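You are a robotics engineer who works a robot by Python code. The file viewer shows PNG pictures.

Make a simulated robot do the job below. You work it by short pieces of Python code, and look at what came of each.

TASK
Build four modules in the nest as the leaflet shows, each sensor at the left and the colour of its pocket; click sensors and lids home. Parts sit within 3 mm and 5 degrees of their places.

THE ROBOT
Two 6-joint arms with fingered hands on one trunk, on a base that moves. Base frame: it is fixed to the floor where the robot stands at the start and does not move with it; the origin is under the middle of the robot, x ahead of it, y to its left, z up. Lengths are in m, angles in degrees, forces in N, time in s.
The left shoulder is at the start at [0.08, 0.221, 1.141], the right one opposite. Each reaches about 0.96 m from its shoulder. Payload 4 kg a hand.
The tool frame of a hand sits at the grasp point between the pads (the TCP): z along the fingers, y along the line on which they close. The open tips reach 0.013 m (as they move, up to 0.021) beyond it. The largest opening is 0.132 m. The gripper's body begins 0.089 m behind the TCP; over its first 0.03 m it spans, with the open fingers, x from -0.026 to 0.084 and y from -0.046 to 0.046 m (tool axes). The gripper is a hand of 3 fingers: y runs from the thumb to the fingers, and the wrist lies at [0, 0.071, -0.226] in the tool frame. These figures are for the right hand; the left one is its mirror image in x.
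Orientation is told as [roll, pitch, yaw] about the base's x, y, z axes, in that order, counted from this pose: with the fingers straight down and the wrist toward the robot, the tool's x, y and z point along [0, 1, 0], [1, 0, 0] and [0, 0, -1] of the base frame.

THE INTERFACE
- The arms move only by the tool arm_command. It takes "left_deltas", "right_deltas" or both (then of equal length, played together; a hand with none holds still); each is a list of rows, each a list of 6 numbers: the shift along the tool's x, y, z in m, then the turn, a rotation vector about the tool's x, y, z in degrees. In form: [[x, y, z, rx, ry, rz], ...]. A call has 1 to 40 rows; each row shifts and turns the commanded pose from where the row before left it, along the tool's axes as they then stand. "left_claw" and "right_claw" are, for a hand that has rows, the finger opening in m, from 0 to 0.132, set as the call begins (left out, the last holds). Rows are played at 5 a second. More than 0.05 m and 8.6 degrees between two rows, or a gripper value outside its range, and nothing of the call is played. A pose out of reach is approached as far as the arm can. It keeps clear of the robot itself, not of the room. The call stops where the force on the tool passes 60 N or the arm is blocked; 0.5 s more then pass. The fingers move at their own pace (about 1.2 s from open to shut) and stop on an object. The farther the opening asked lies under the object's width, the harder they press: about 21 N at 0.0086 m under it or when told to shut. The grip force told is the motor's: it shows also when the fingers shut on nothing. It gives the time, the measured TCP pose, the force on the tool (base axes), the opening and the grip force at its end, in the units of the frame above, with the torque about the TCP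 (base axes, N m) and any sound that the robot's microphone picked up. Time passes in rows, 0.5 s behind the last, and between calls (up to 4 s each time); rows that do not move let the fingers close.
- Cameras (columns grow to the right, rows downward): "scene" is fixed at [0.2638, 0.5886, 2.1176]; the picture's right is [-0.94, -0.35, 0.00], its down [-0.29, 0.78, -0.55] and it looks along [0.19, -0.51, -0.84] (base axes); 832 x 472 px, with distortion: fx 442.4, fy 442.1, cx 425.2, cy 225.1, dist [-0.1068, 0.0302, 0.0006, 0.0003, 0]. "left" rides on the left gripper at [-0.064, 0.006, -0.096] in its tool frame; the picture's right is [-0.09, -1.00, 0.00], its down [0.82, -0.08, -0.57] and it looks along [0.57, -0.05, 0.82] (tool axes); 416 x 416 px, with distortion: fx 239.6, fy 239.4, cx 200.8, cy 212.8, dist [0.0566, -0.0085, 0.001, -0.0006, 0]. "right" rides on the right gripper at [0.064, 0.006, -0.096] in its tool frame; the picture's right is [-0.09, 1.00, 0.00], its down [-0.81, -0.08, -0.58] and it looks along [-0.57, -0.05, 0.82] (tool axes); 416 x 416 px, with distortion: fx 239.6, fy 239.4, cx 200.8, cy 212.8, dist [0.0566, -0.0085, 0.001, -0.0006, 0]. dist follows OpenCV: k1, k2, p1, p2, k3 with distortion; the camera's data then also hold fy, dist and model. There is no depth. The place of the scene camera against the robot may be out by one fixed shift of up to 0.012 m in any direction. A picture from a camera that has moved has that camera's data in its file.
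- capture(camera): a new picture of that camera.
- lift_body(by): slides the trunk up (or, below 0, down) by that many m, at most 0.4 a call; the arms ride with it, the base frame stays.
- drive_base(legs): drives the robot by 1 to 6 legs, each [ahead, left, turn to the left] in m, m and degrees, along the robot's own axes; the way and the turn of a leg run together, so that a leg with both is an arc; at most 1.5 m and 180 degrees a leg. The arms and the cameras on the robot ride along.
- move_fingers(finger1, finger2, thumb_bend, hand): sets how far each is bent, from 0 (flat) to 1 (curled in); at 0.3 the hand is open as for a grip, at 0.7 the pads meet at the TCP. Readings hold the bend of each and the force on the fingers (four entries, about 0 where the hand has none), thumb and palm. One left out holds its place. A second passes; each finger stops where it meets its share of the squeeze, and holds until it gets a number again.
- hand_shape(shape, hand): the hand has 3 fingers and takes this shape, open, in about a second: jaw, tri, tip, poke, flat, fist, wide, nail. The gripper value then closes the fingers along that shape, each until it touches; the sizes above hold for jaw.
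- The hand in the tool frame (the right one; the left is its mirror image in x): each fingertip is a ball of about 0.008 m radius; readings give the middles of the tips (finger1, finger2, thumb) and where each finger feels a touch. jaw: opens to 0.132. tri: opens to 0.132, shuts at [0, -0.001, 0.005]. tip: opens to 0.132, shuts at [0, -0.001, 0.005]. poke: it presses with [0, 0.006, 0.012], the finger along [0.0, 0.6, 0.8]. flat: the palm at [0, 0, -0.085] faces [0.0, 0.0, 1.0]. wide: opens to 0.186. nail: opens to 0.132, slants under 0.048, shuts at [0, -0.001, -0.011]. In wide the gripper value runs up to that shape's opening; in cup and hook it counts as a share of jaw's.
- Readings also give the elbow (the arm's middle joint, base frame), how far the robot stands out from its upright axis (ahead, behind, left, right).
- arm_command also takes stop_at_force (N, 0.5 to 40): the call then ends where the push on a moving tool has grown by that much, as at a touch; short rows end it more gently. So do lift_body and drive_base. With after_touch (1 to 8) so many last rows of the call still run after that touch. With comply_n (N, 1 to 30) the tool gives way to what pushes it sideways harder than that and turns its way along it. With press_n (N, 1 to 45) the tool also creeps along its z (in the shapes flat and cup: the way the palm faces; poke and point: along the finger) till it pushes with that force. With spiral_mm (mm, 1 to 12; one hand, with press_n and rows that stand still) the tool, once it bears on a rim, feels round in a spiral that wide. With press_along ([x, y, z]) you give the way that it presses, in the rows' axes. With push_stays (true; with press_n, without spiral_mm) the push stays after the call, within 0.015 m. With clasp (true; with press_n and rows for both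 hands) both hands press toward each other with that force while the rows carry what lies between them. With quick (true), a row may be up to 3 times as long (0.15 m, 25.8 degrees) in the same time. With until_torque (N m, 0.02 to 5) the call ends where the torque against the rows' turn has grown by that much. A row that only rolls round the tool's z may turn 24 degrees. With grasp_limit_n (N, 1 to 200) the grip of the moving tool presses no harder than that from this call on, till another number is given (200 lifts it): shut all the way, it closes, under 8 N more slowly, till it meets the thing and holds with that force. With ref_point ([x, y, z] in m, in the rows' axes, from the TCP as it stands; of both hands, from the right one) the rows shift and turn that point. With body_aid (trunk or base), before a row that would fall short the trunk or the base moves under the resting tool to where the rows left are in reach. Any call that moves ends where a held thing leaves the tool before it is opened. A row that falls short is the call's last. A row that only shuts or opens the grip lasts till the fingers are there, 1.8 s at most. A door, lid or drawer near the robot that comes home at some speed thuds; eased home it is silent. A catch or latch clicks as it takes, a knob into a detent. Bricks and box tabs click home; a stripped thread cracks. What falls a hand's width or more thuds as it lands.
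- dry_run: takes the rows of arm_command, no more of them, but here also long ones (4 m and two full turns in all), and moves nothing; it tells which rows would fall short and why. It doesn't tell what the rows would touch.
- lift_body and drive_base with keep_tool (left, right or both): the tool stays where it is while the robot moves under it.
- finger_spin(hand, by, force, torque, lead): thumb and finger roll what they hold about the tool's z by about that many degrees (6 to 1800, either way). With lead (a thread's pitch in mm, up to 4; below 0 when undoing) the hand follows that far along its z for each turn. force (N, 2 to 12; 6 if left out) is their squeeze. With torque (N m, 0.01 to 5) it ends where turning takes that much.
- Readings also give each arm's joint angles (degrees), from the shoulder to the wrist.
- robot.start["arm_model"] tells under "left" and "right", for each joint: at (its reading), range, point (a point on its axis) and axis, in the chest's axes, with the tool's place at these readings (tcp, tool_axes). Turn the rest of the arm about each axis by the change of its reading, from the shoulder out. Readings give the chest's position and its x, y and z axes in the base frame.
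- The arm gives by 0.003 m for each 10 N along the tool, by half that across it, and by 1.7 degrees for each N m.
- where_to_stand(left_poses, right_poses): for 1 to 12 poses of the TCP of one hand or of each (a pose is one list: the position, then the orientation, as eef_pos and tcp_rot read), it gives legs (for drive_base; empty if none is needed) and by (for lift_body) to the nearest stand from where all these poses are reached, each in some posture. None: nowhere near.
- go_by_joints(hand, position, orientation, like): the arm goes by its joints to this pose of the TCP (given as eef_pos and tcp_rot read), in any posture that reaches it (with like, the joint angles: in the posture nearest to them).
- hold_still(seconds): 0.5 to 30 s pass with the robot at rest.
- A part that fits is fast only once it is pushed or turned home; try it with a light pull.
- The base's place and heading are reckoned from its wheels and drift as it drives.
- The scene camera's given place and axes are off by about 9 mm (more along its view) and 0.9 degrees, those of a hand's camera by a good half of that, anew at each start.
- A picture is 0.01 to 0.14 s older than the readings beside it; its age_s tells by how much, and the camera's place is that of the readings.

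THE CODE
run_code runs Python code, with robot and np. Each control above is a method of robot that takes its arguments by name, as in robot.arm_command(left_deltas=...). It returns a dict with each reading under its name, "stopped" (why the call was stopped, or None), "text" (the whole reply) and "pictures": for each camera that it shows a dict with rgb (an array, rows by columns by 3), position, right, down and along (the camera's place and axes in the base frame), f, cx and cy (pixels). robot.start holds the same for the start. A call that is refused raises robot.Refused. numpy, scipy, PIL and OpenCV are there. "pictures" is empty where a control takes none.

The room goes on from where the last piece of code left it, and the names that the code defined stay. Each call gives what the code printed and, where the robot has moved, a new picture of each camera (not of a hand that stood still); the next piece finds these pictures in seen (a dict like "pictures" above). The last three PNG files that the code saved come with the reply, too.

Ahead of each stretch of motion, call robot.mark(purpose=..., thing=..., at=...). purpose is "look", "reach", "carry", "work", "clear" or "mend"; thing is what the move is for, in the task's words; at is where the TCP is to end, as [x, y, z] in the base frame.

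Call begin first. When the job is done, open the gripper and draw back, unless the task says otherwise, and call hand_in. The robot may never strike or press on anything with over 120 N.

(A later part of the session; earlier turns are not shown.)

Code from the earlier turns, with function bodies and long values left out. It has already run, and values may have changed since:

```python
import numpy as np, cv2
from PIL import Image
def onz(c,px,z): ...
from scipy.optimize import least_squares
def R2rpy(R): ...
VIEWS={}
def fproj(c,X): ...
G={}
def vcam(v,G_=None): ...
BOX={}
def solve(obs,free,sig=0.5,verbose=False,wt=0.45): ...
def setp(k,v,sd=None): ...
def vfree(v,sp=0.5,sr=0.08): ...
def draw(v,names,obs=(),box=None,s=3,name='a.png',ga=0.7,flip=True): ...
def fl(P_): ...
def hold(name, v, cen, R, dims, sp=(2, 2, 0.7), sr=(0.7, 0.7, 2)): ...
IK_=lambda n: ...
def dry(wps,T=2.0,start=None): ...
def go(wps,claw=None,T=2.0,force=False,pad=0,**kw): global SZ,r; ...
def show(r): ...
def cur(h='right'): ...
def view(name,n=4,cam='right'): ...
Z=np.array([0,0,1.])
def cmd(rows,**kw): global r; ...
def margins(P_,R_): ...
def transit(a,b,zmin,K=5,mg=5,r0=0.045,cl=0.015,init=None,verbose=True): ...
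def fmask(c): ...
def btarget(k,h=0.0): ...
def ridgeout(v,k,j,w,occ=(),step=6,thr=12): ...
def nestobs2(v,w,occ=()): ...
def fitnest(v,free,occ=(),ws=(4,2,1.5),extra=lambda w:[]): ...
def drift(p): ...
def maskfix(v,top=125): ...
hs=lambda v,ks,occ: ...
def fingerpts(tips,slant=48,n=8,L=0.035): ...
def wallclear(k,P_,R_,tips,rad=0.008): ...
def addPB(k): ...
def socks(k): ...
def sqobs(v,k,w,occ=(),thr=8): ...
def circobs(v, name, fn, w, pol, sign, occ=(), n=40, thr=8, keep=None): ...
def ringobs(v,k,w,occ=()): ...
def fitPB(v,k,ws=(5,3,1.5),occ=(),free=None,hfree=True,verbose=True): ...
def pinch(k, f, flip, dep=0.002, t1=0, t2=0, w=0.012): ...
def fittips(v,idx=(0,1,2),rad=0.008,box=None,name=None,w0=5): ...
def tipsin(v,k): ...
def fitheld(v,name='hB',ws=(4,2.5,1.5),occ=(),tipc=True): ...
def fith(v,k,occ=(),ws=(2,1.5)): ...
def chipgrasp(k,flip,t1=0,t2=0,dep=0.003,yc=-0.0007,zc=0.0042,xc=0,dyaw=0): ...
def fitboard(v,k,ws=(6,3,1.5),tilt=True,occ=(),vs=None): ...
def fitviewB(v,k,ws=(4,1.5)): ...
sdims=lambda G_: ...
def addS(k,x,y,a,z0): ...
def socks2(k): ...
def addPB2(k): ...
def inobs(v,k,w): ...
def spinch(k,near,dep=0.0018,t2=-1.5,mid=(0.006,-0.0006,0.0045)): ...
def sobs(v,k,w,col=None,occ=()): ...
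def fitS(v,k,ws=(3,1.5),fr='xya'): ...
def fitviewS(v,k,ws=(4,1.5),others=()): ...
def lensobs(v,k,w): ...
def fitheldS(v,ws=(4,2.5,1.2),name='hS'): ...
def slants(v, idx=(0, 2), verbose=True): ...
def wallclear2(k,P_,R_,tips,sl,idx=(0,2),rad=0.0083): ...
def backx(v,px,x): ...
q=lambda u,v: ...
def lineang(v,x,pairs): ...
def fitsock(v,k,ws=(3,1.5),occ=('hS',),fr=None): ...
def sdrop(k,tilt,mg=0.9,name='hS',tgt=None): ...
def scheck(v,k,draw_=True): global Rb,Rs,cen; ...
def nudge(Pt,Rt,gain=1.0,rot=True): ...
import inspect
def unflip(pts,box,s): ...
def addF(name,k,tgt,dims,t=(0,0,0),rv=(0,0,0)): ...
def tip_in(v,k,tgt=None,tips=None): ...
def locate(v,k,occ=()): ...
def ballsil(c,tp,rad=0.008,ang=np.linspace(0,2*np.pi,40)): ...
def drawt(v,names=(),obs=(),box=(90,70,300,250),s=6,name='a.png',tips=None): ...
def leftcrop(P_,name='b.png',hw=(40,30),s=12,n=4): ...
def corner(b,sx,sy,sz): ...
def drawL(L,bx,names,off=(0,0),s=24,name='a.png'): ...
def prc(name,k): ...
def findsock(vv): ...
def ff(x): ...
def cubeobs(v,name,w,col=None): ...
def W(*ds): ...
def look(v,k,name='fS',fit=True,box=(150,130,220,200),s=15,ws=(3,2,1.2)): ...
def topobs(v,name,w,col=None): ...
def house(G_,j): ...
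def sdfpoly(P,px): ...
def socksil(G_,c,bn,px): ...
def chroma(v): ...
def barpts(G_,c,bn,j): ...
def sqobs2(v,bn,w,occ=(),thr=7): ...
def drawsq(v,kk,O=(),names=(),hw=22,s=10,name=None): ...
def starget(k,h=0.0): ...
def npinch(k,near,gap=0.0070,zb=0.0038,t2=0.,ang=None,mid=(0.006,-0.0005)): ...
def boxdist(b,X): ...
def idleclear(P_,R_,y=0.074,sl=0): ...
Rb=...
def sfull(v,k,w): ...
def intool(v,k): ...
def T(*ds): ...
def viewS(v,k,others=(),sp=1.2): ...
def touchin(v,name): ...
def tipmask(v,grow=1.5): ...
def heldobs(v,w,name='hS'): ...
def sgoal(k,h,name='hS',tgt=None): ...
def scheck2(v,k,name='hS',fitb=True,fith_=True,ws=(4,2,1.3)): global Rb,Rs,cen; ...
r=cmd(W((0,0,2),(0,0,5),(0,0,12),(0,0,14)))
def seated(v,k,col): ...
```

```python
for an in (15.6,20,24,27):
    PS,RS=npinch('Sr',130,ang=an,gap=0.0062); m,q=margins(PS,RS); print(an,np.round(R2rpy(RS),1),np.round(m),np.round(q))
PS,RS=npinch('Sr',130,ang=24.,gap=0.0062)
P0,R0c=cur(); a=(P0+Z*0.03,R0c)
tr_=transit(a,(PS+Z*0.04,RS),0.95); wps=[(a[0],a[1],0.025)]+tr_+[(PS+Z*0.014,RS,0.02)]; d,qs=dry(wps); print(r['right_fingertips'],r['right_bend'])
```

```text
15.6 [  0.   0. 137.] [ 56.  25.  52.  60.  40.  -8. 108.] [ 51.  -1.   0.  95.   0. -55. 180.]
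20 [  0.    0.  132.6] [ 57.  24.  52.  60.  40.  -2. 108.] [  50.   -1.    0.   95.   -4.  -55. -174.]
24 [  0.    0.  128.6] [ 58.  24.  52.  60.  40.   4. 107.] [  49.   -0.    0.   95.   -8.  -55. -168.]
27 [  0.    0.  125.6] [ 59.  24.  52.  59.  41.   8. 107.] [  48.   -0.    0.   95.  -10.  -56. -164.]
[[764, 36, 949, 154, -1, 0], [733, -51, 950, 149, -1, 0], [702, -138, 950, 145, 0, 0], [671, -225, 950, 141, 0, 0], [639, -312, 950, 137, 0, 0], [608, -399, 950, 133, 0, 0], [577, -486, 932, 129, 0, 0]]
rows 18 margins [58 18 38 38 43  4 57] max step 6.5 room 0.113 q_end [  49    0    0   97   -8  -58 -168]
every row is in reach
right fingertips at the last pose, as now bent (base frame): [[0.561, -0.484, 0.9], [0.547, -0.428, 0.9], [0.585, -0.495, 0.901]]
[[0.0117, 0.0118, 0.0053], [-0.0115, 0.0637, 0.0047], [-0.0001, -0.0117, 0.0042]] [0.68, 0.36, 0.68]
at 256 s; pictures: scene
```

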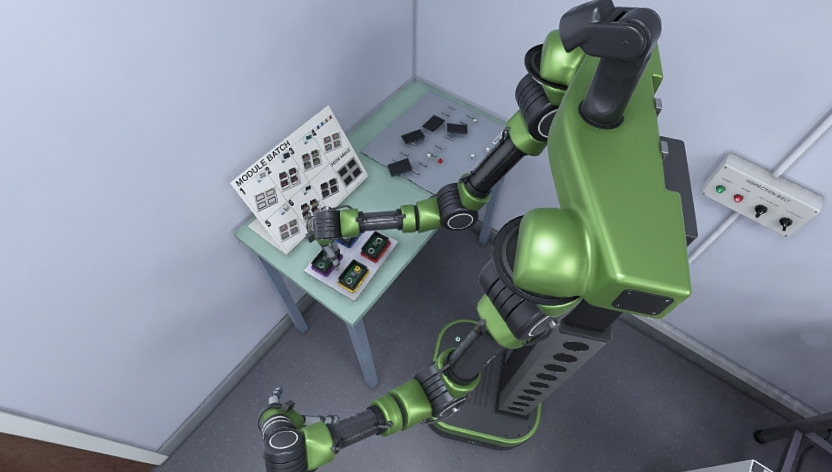

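```python
PS,RS=npinch('Sr',130,ang=23.,gap=0.0065); robot.mark(purpose='reach',thing='red sensor',at=fl(PS))
tr_=transit(a,(PS+Z*0.04,RS),0.95,verbose=False); go([(a[0],a[1],0.025)]+tr_+[(PS+Z*0.014,RS,0.02)])
COL='Sr'; O,t=viewS('sr1','Sr'); drawt('sr1',['Sr'],O,box=(130,100,260,210),s=9);
```

```text
rows 18 margins [58 18 38 38 42  2 57] max step 6.5 room 0.113 q_end [  49    0    0   97   -7  -57 -170]
t 260.4 stopped None | P [0.5773, -0.4858, 0.9042] rpy [0.0, -0.3, 129.7] F [0.6, -0.1, -0.6] M [-0.02, 0.0, -0.02] open 0.0106 grip 0.0 ff [0.0, 0.1, 0.1, 0.0, 0.0, 0.0]
   err mm/deg [ 0.2  0.1 -1.6] [0.23 0.19 0.14]
sr1 Sr:51/0.16 lens:21/0.12
view [-0.   1.4 -0.2] [0.3 0.2 0.9]
top centre in tool [ 7.1 -1.1 23.6] angle 22.9 up [ 0.     0.005 -1.   ]
at 260 s; pictures: scene, right, a.png
```

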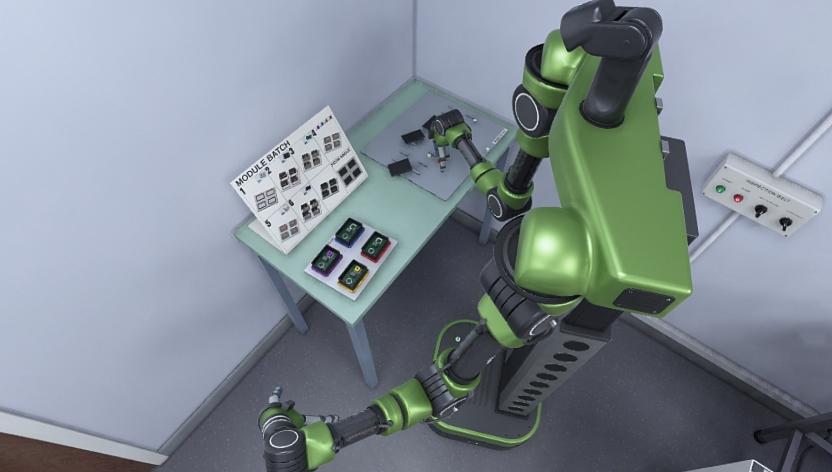

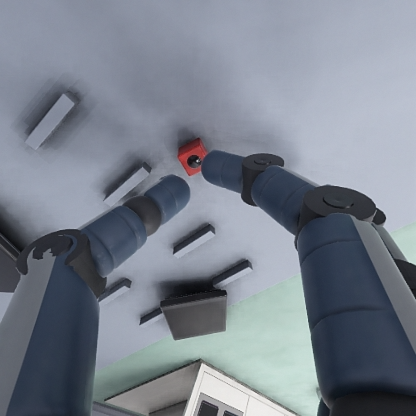

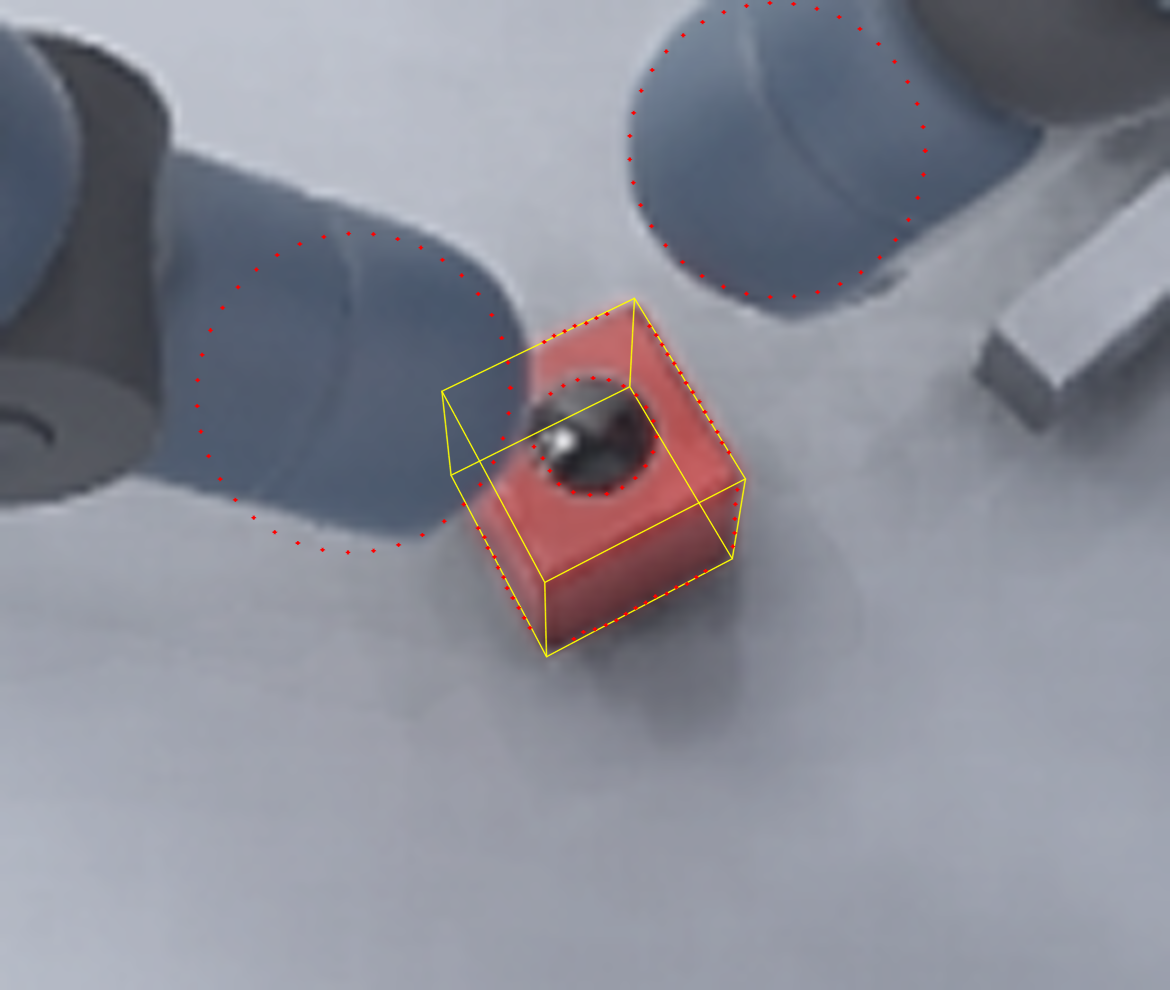

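```python
r=cmd(T((1.3,-0.6,4),(0.5,-0.2,4),(0,0,2.5),(0,0,1.7))); print(r['right_fingertips'],r.get('right_touch'))
O,t=viewS('sr2','Sr'); drawt('sr2',['Sr'],O,box=(130,110,260,220),s=9);
```

```text
t 262.4 stopped None | P [0.5755, -0.4872, 0.8945] rpy [0.0, -0.3, 129.7] F [-0.2, 0.6, 0.7] M [0.01, -0.03, 0.0] open 0.0106 grip 0.0 ff [0.1, 0.0, 0.0, 0.1, 0.1, 0.1]
[[0.0117, 0.0118, 0.0053], [-0.0115, 0.0637, 0.0047], [-0.0001, -0.0117, 0.0042]] None
sr2 Sr:35/0.17 lens:17/0.10
view [-0.1  0.8 -0.7] [0.4 0.2 0.9]
top centre in tool [ 4.6 -0.4 12.4] angle 22.9 up [ 0.     0.004 -1.   ]
at 262 s; pictures: scene, right, a.png
```

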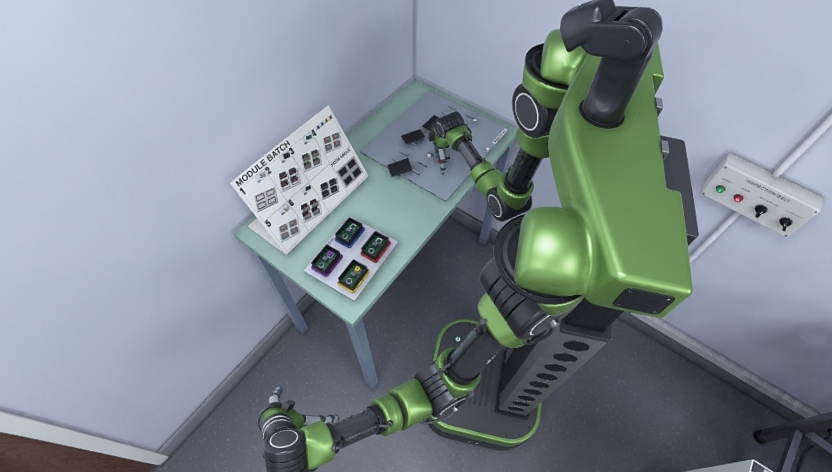

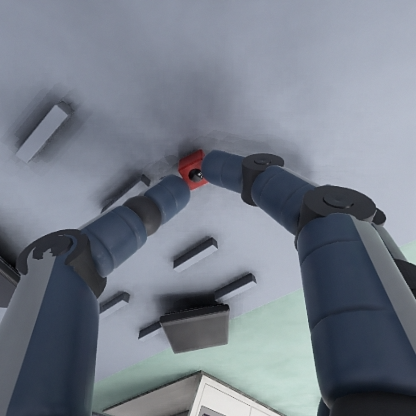

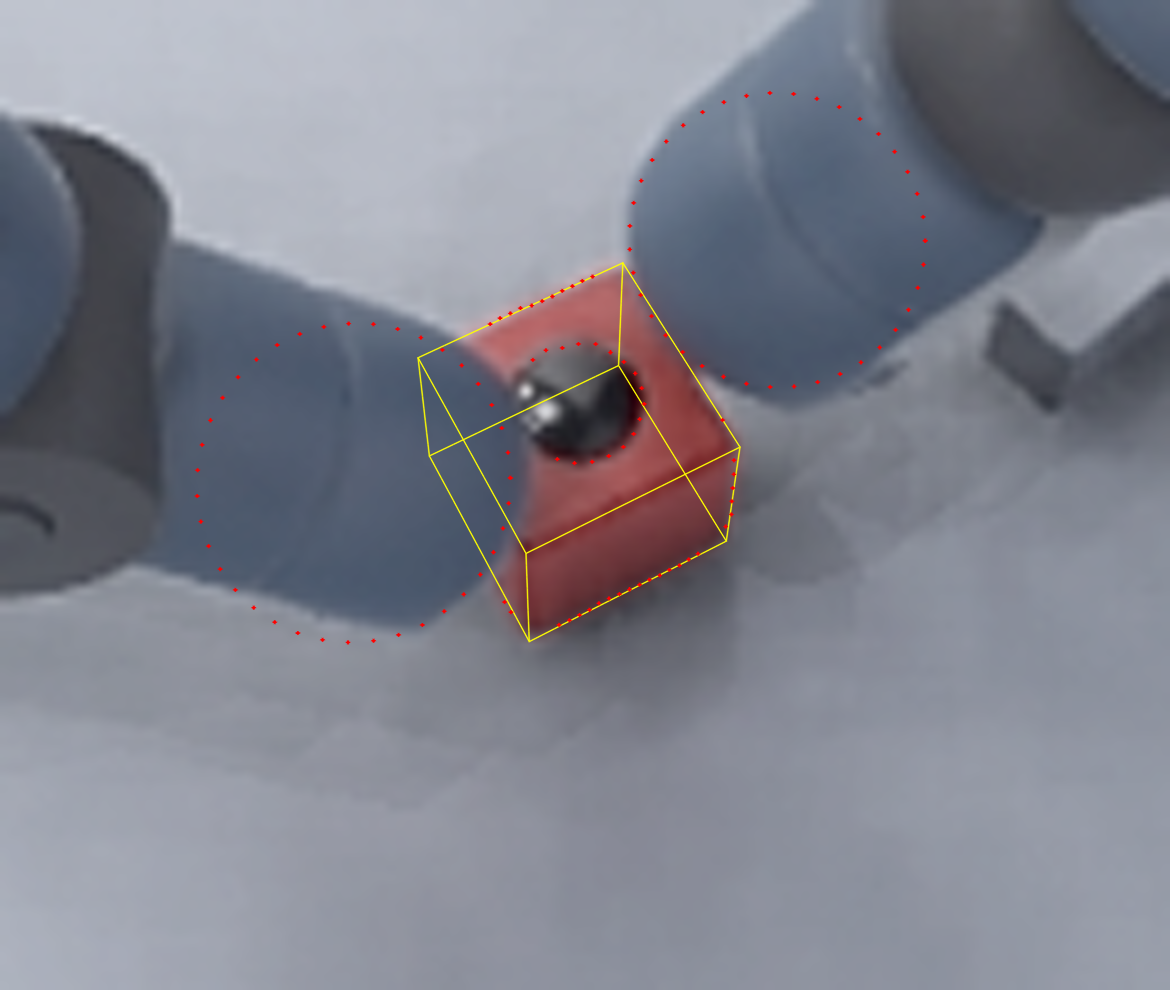

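```python
r=cmd(T((-0.4,0,1.0),(0,0,1.1))); print(r['right_fingertips'],r.get('right_touch'))
O,t=viewS('sr3','Sr'); drawt('sr3',['Sr'],O,box=(130,110,260,220),s=9);
```

```text
t 263.0 stopped None | P [0.5775, -0.4882, 0.8921] rpy [0.0, -0.3, 129.7] F [-0.1, 0.3, 0.5] M [0.01, -0.02, 0.04] open 0.0106 grip 0.6 ff [0.0, 0.0, 0.1, 0.1, 0.1, 0.0]
[[0.0117, 0.0118, 0.0053], [-0.0115, 0.0637, 0.0047], [-0.0001, -0.0117, 0.0042]] None
sr3 Sr:38/0.18 lens:20/0.15
view [-0.5  2.4 -0.7] [0.4 0.2 0.8]
top centre in tool [ 6.2 -0.9  9.8] angle 22.9 up [ 0.     0.004 -1.   ]
at 263 s; pictures: scene, a.png
```

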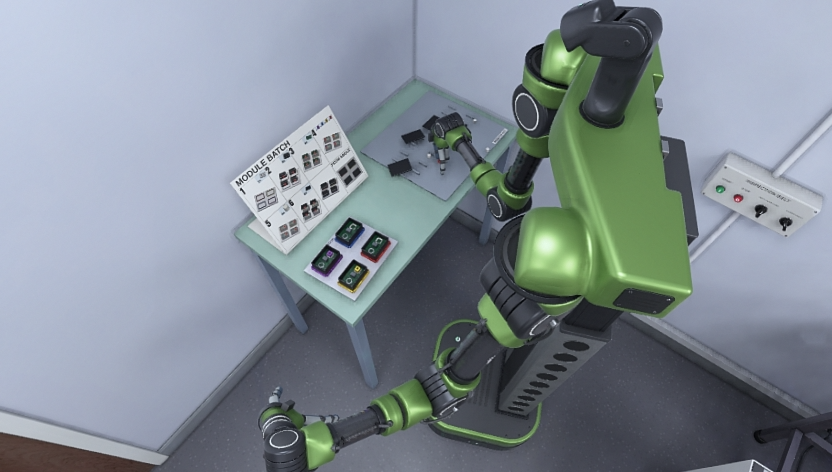

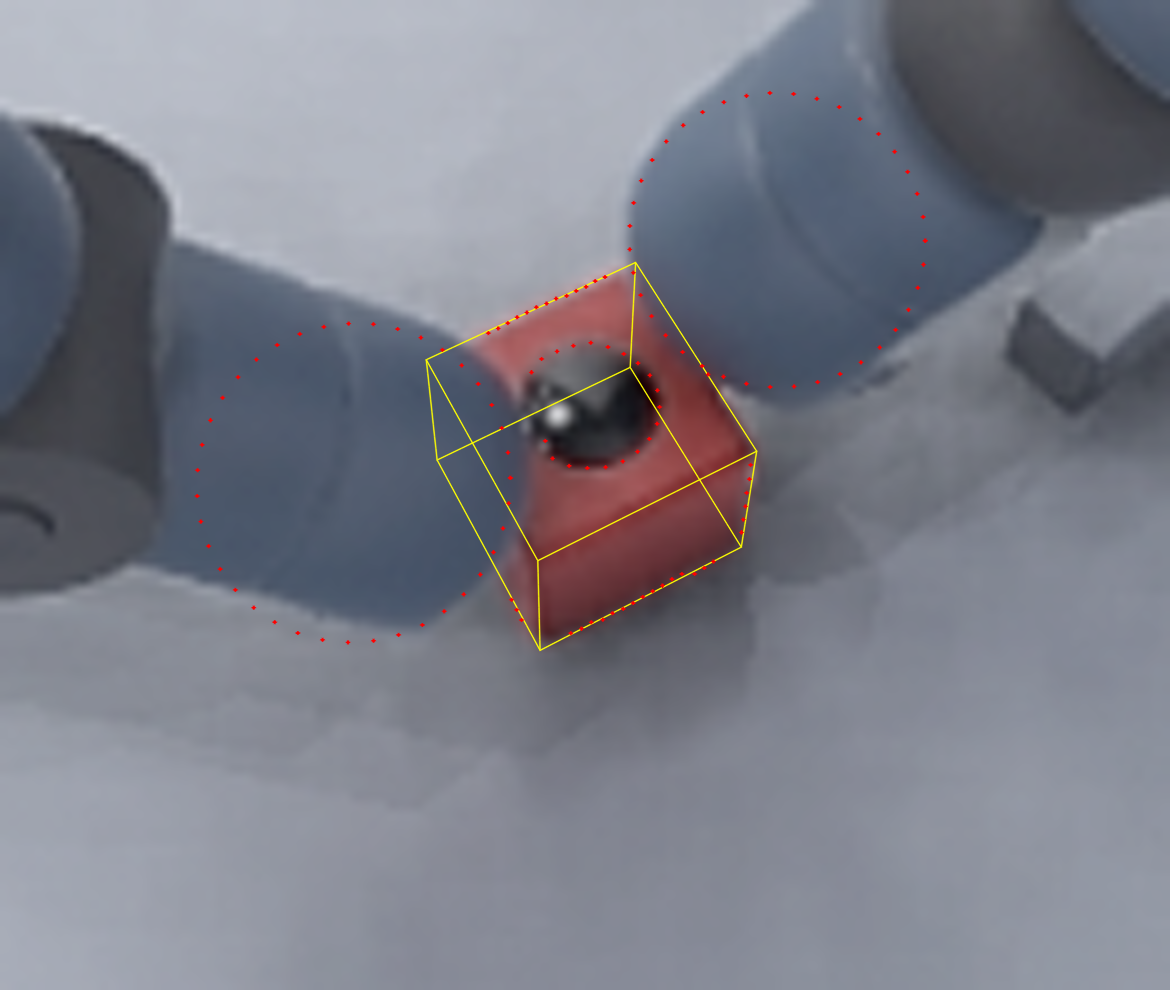

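```python
r=robot.move_fingers(finger1=0.735,thumb_bend=0.735,hand='right'); show(r); print(r['right_bend'],r['right_fingertips'],r.get('right_touch'))
b=BOX['Sr'](G,None); hold('hS','sr3',b[0],b[1],sdims,sp=(1.5,1.5,0.7),sr=(3,3,6))
c=view('sr4'); maskfix('sr4',90)
for w in (3,2,1.2): O=heldobs('sr4',w); solve(O,IK_('hS'),verbose=w<2)
print(np.round([G[q_] for q_ in IK_('hS')],1)); intool('sr4','hS'); drawt('sr4',['hS'],O,box=(130,110,260,220),s=9);
```

```text
t 263.8 stopped None | P [0.5773, -0.487, 0.8918] rpy [0.0, -0.2, 129.7] F [-0.1, -0.3, 0.8] M [-0.01, -0.02, -0.02] open 0.0051 grip 3.3 ff [2.6, 0.0, 0.0, 0.1, 3.4, 0.0]
[0.7, 0.36, 0.72] [[0.0116, 0.0079, 0.0047], [-0.0115, 0.0637, 0.0047], [-0.0005, -0.0074, 0.0033]] [[0.0075, 0.0058, 0.0117], None, [0.0019, -0.0074, 0.0112]]
sr4 hS:23/0.06 lens:7/0.15 hS:20/0.09
[-0.1 -0.1  0.   0.1  1.   2.1]
top centre in tool [ 6.3 -1.   9.8] angle 25.0 up [-0.005 -0.012 -1.   ]
at 264 s; pictures: scene, right, a.png
```

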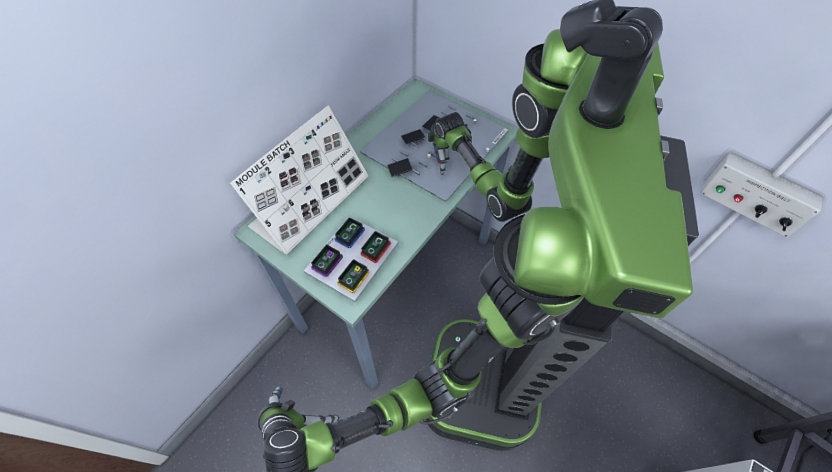

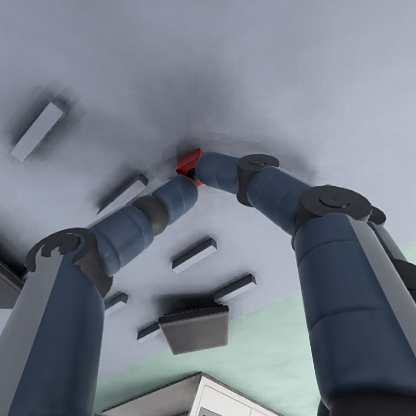

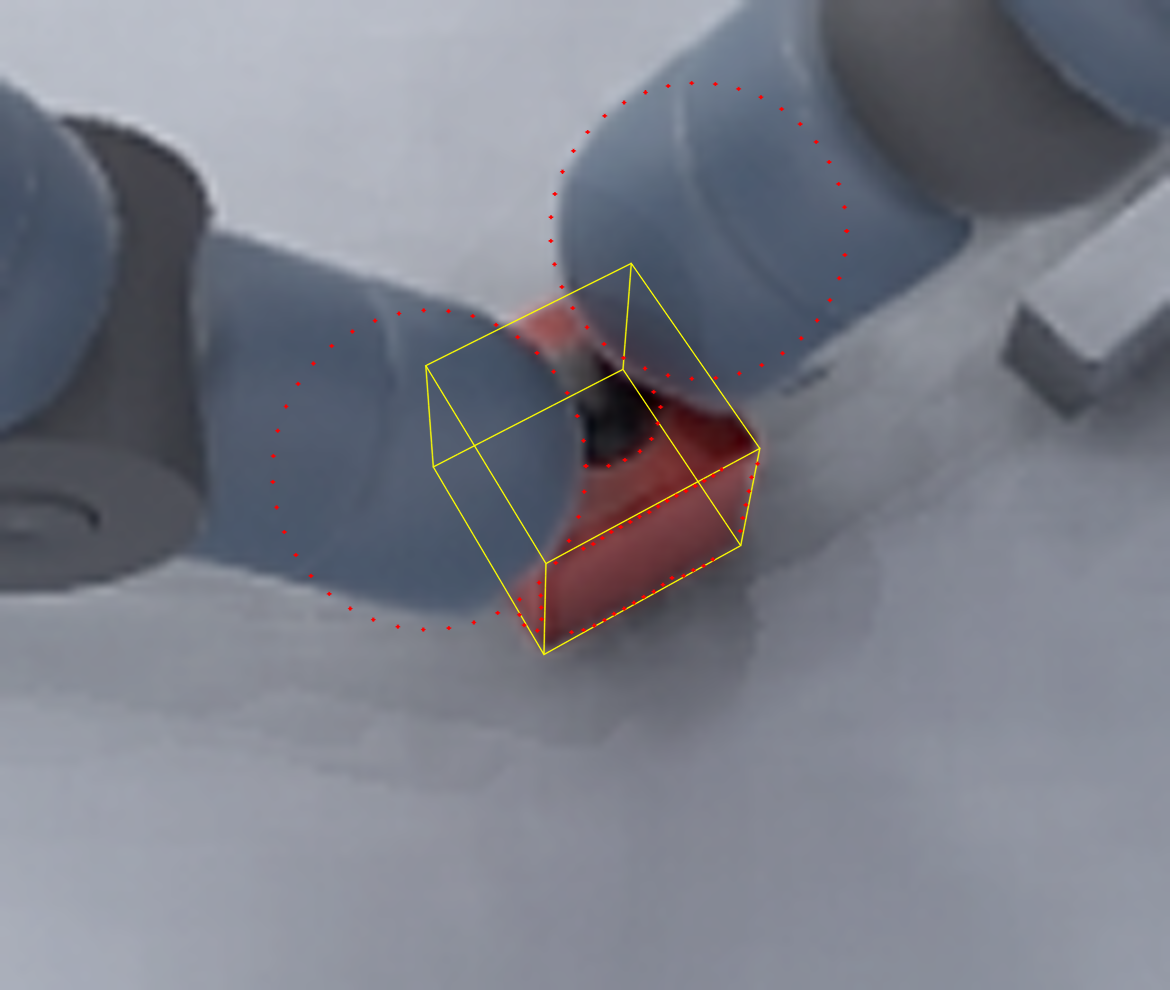

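```python
robot.mark(purpose='carry',thing='red sensor',at=fl(starget('Pr')[0]+Z*0.017))
r=cmd(T((0,0,-0.5),(0,0,-0.5),(0,0,-1),(0,0,-2))); print(r['right_bend'],r['right_fingertips'],r.get('right_touch'))
c=view('sr5'); maskfix('sr5',90)
for w in (2,1.2): O=heldobs('sr5',w); solve(O,IK_('hS'),verbose=w<2)
print(np.round([G[q_] for q_ in IK_('hS')],1)); intool('sr5','hS'); drawt('sr5',['hS'],O,box=(130,110,260,220),s=9);
```

```text
t 265.0 stopped None | P [0.5769, -0.4877, 0.8953] rpy [0.0, -0.3, 129.7] F [-0.6, -0.1, 0.0] M [0.02, 0.0, 0.01] open 0.0048 grip 1.6 ff [2.3, 0.0, 0.1, 0.0, 2.3, 0.0]
[0.7, 0.36, 0.71] [[0.0116, 0.0079, 0.0047], [-0.0115, 0.0637, 0.0047], [-0.0005, -0.0074, 0.0033]] [[0.007, 0.0061, 0.0123], None, [0.0052, -0.0085, 0.0136]]
sr5 hS:24/0.19 lens:6/0.18 hS:19/0.11
[-0.2 -0.5 -0.  -1.6  2.3  1.4]
top centre in tool [ 6.4 -1.1  9.9] angle 24.3 up [-0.042 -0.021 -0.999]
at 265 s; pictures: scene, a.png
```

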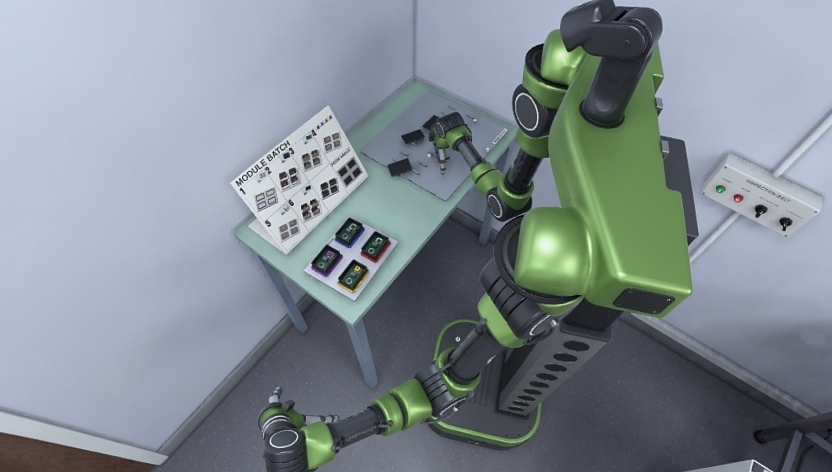

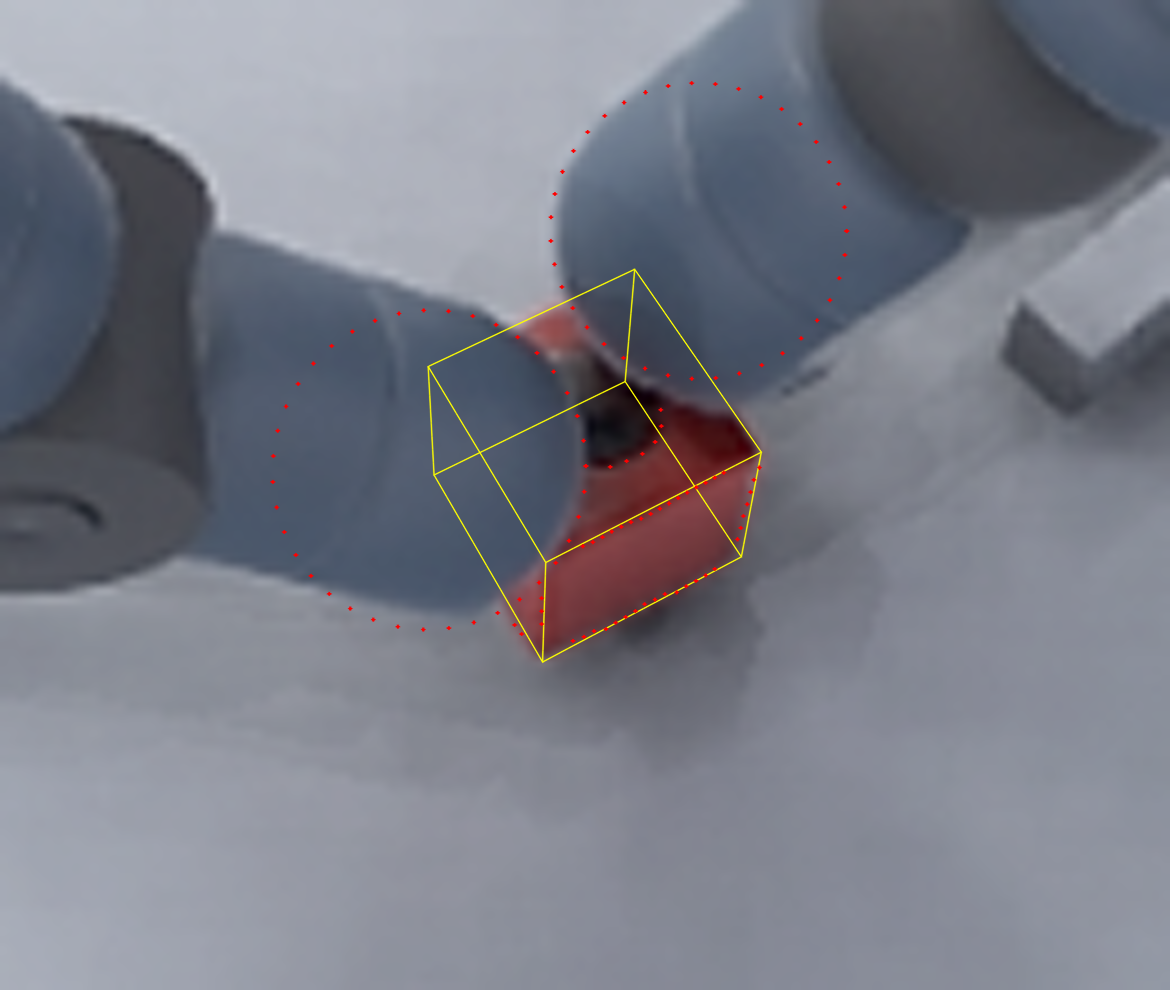

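```python
def relmove(v1,v2,z=0.875):
    g1=cv2.cvtColor(VIEWS[v1]['rgb'],cv2.COLOR_RGB2GRAY); g2=cv2.cvtColor(VIEWS[v2]['rgb'],cv2.COLOR_RGB2GRAY)
    m=(cv2.dilate((fmask(VIEWS[v1])>0).astype(np.uint8),np.ones((15,15),np.uint8))==0).astype(np.uint8); m[140:200,165:215]=0; m[345:]=0
    p=cv2.goodFeaturesToTrack(g1,60,0.05,6,mask=m); p2,st,_=cv2.calcOpticalFlowPyrLK(g1,g2,p,None,winSize=(11,11),maxLevel=2); p=p[st>0]; p2=p2[st>0]
    c=vcam(v1); X=np.array([onz(c,q_,z) for q_ in p]).reshape(-1,3)
    s_=least_squares(lambda d:(fproj(c,X-d*1e-3)-p2).ravel(),np.zeros(3),loss='cauchy',f_scale=0.2); print(len(p),'moved world',np.round(s_.x,2),'tool',np.round(c['Rt'].T@s_.x,2),'res %.2f'%np.median(np.abs(s_.fun))); return s_.x
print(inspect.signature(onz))
for a_v,b_v in[('sr1','sr2'),('sr2','sr3'),('sr3','sr4'),('sr4','sr5')]: relmove(a_v,b_v)
Image.fromarray(np.hstack([draw('sr4',[],s=2,name=None),draw('sr5',[],s=2,name=None)])).save('a.png')
```

```text
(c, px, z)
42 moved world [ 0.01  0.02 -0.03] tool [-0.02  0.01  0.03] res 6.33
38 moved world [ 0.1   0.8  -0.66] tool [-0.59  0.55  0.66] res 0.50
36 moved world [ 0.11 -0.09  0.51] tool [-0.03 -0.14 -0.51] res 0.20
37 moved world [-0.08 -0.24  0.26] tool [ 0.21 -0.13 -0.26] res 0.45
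at 265 s; pictures: a.png
```

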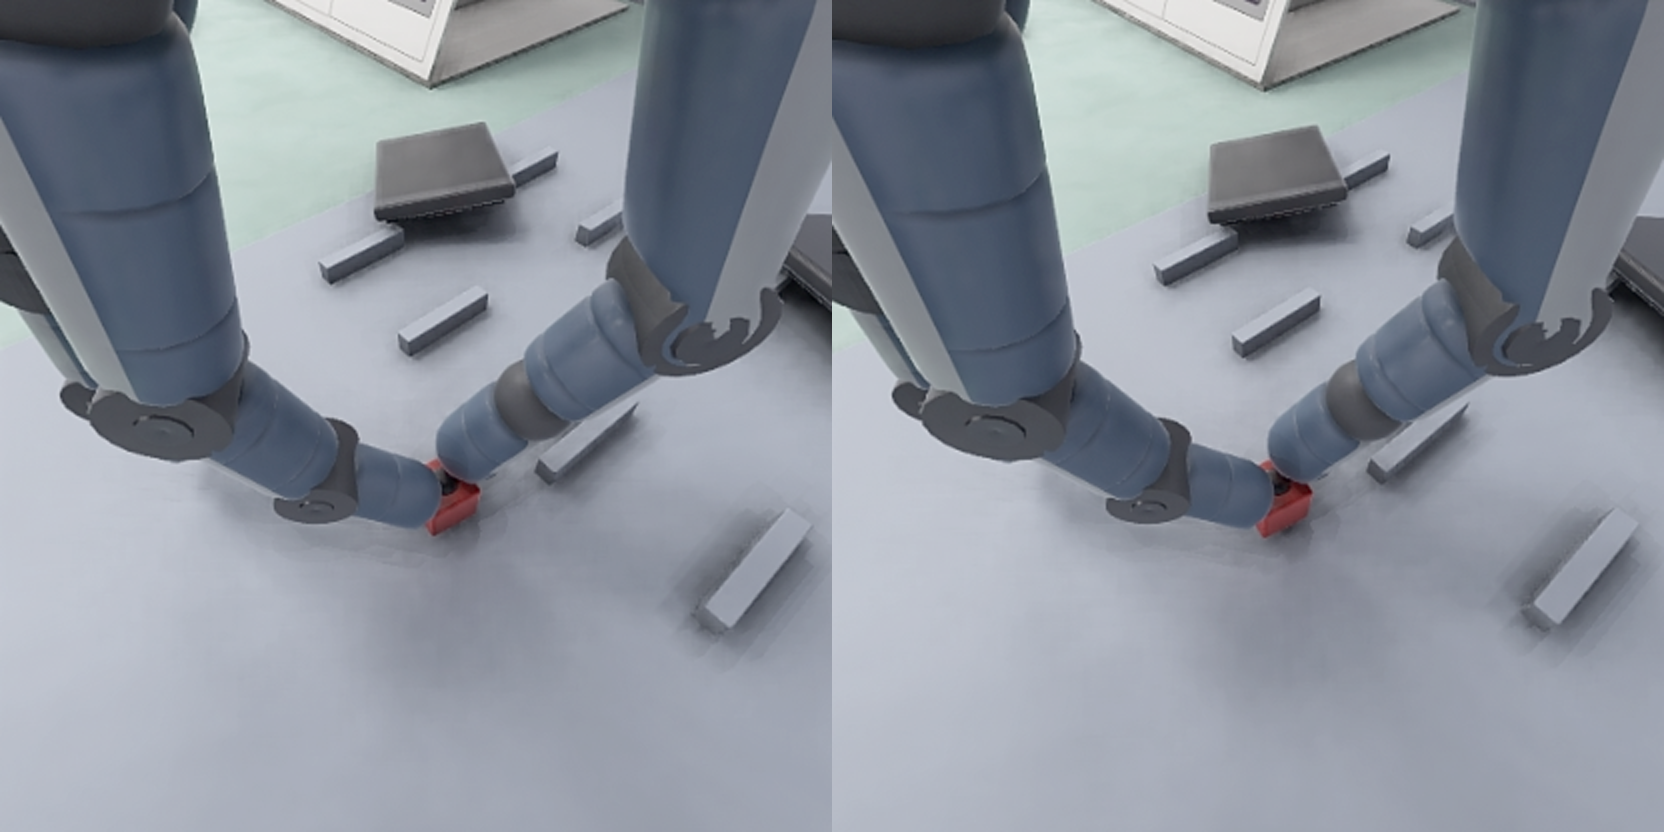

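```python
def carryS(k,h=0.013,name='hS',tgt=None,zmin=0.952):
    (Pt,Rt),cen,Rs=sgoal(k,h,name,tgt); print(np.round(Pt,4),np.round(R2rpy(Rt),1),idleclear(Pt-Z*h,Rt,0.0637,5))
    P0,R0c=cur(); a=(P0+Z*0.035,R0c); b=(np.r_[Pt[:2],zmin-0.003],Rt)
    tr_=transit(a,b,zmin,verbose=False); go([(a[0],a[1],0.02)]+[(p,R_,0.036,6) for p,R_ in tr_]+[(Pt,Rt,0.015)]); print(r['right_bend'],r.get('right_touch'))
carryS('Pr'); bot=scheck2('sr6','Pr')
```

```text
[ 0.6397 -0.0668  0.9245] [ -2.4   1.2 146.4] {'Pp': 132.5, 'Pb': 118.9, 'Py': 57.5, 'Pr': 14.2}
rows 18 margins [ 58  12  31  36  42   2 110] max step 6.0 room 0.188 q_end [ -17   -4    0  104  -34  -76 -120]
t 269.3 stopped None | P [0.6401, -0.065, 0.9237] rpy [-2.5, 1.3, 146.2] F [0.0, 0.5, 0.4] M [0.0, -0.03, -0.01] open 0.0048 grip 2.1 ff [2.1, 0.0, 0.0, 0.0, 2.2, 0.0]
   err mm/deg [ 0.4  1.8 -0.8] [ 0.02 -0.13 -0.18]
[0.7, 0.36, 0.71] [[0.0072, 0.0059, 0.0119], None, [0.0042, -0.0078, 0.0143]]
sr6 nest:21/0.15 Pp0:7/0.24 Pp1:4/0.11 Pb0:5/0.19 Pb1:8/0.02 Py2:1/0.26 Pr0:9/0.07 Pr1:11/0.06 b0:5/1.03 b2:19/0.64 b3:13/0.38 ro:33/0.20 ri:40/0.16
inhand [-0.2 -0.6  0.1 -1.6  2.9  0.5] board [1.15 1.51 0.73] view [-0.5 -0.5  0.5]
bottom in socket frame [-1.25  0.35 13.38] rot [-0.5  0.1 -1.3]
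at 269 s; pictures: scene, right, a.png
```

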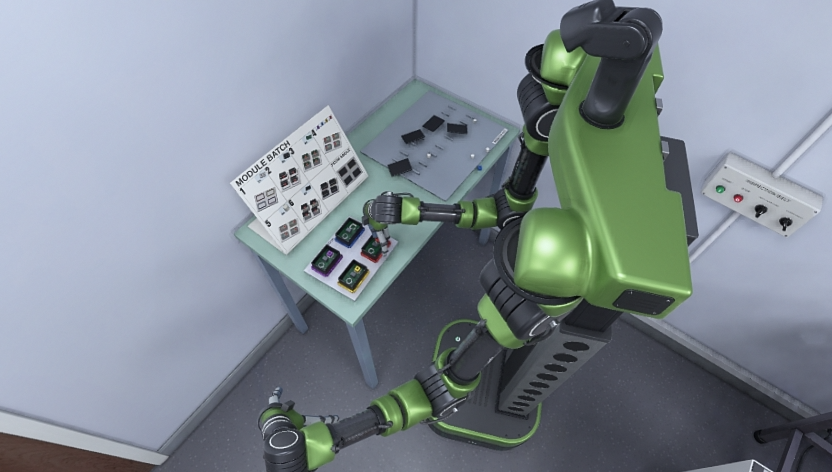

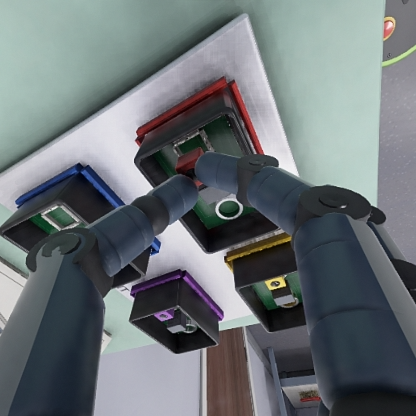

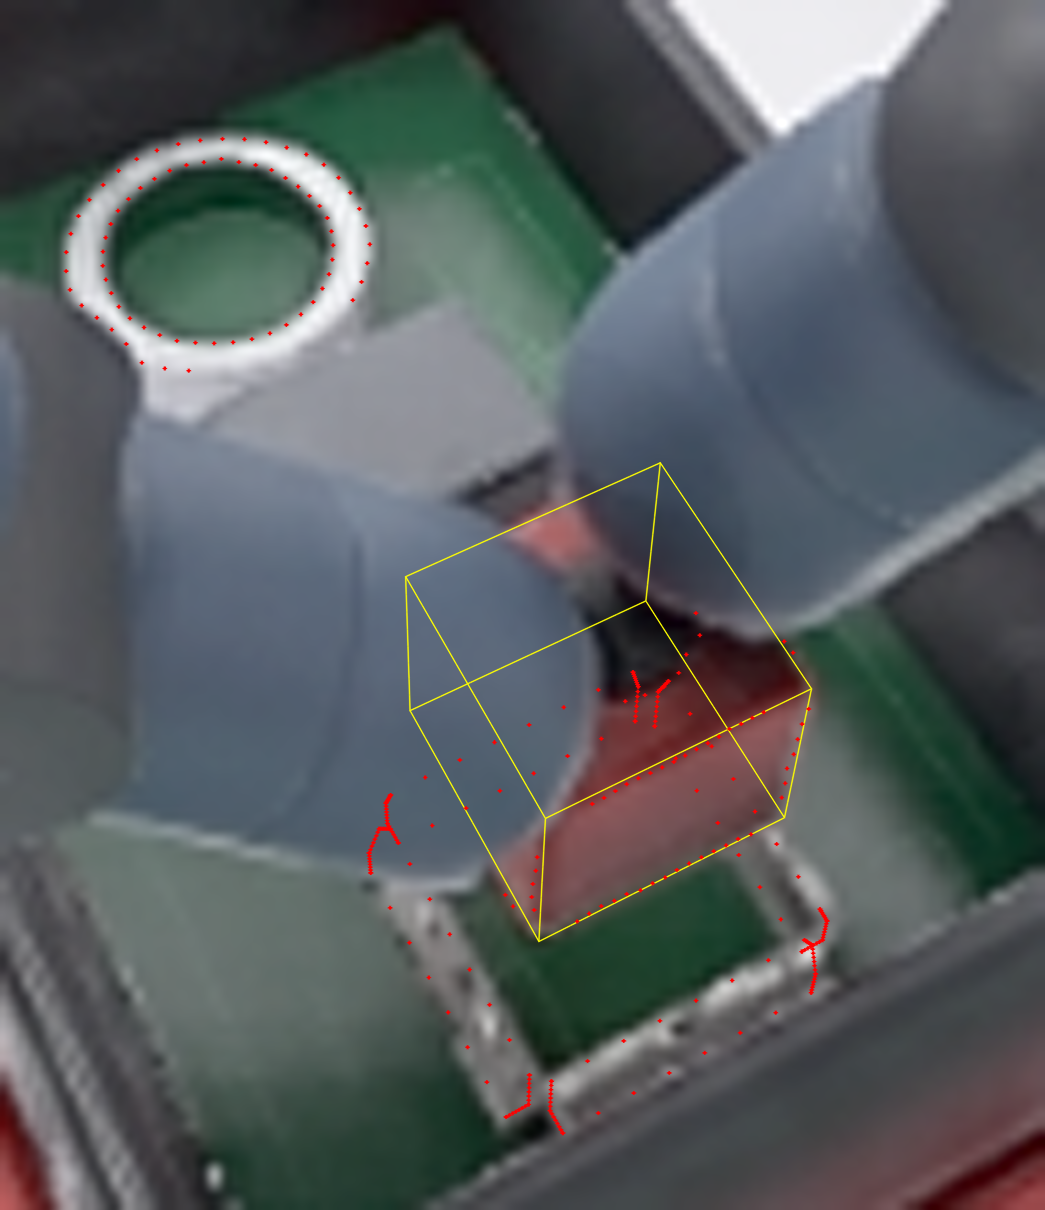

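```python
rows=W((0.8,0,-3),(0.6,0,-2.7),(0,0,-1.3)); rows[0][5]=-1.2
r=cmd(rows,stop_at_force=3); print(r.get('right_touch'))
bot=scheck2('sr7','Pr')
```

```text
t 270.4 stopped None | P [0.6403, -0.0684, 0.9177] rpy [-2.4, 1.4, 147.7] F [-0.5, -0.2, 0.0] M [0.03, 0.01, -0.01] open 0.0048 grip 2.4 ff [2.1, 0.0, 0.0, 0.0, 2.1, 0.1]
[[0.0071, 0.006, 0.0116], None, [0.0044, -0.0081, 0.0141]]
sr7 nest:19/0.22 Pp0:7/0.28 Pp1:3/0.07 Pb0:5/0.24 Pb1:9/0.10 Py2:1/0.15 Pr0:7/0.17 Pr1:13/0.05 b2:11/0.22 b3:13/0.50 ro:31/0.13 ri:40/0.21
inhand [-0.3 -0.7  0.1 -1.1  1.8  0.8] board [1.32 1.24 0.19] view [-1.1 -0.6  0.5]
bottom in socket frame [1.32 0.95 6.91] rot [0.6 0.4 1. ]
at 270 s; pictures: scene, right, a.png
```

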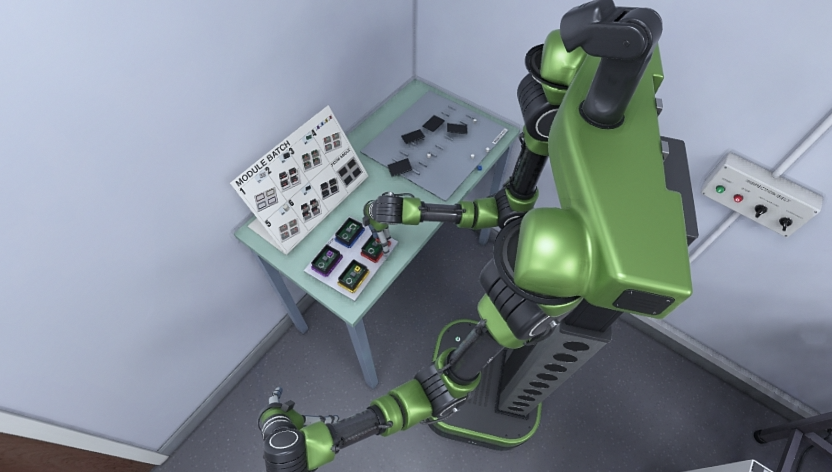

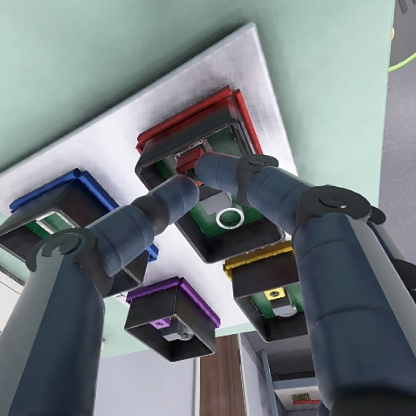

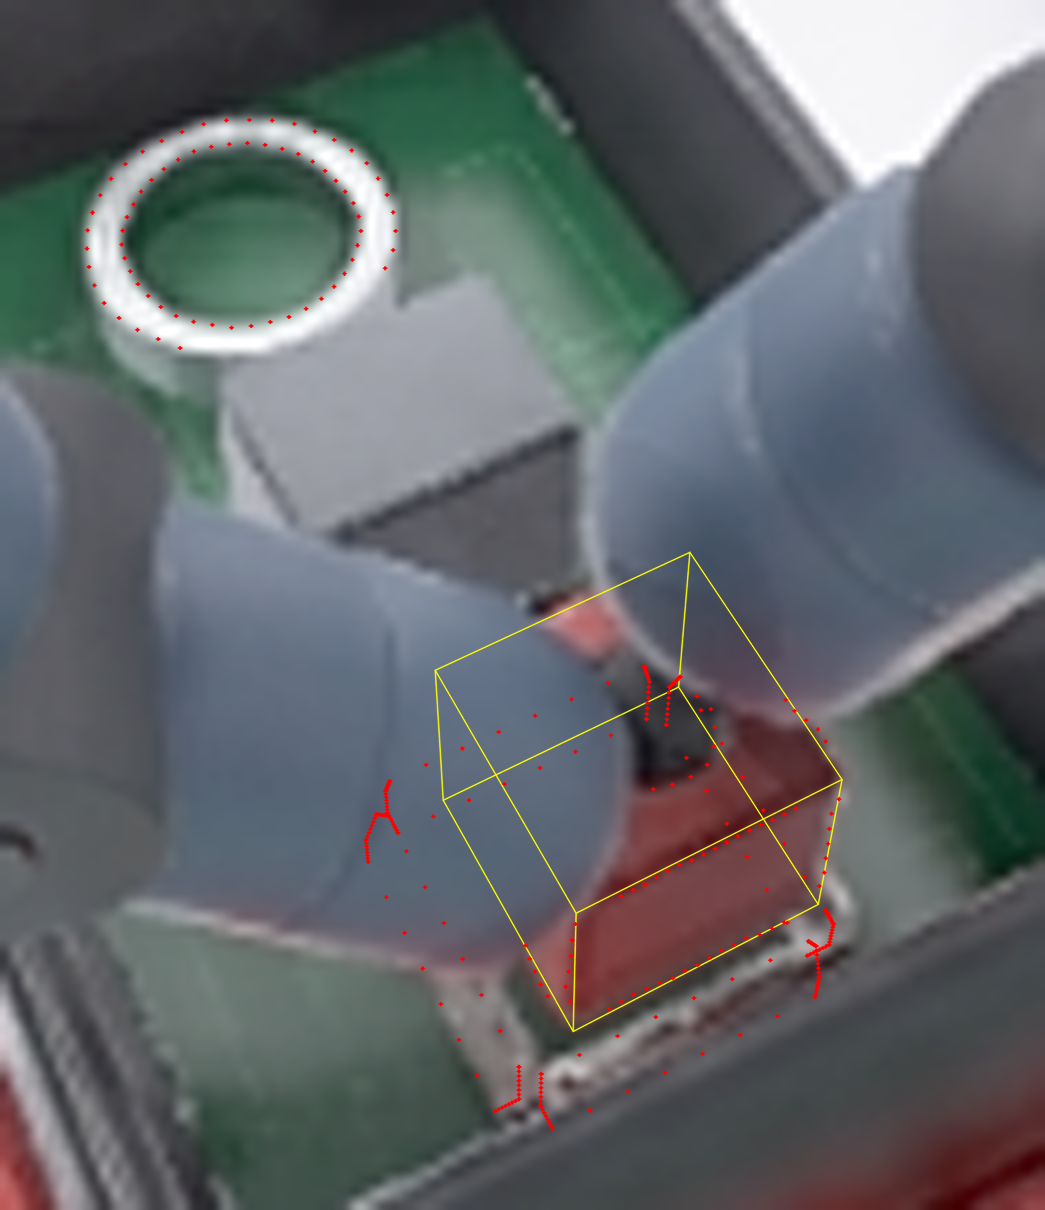

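```python
r=cmd(W((-0.45,-0.2,0),(0,0,-0.9),(0,0,-1.2),(0,0,-1.2),(0,0,-1.1)),stop_at_force=2.5); print(r.get('right_touch'))
bot=scheck2('sr8','Pr',fitb=False,fith_=False); print('F',np.round(Rb.T@r['right_force'],1))
```

```text
t 271.9 stopped None | P [0.6402, -0.0669, 0.9125] rpy [-2.4, 1.4, 147.7] F [0.0, 0.4, 0.6] M [-0.03, -0.02, 0.01] open 0.0048 grip 3.1 ff [2.6, 0.0, 0.0, 0.1, 2.8, 0.0]
[[0.0072, 0.0063, 0.012], None, [0.0038, -0.0075, 0.0134]]
sr8 nest:18/0.18 Pp0:7/0.14 Pp1:3/0.16 Pb0:5/0.12 Pb1:8/0.05 Py2:1/0.06 Pr0:7/0.13 Pr1:13/0.11 b2:8/0.16 ro:31/0.07 ri:37/0.12
inhand [-0.3 -0.7  0.1 -1.1  1.8  0.8] board [1.32 1.24 0.19] view [-0.7 -0.7 -0.2]
bottom in socket frame [0.35 0.53 2.01] rot [0.6 0.4 1. ]
F [-0.4 -0.1  0.6]
at 272 s; pictures: scene, right, a.png
```

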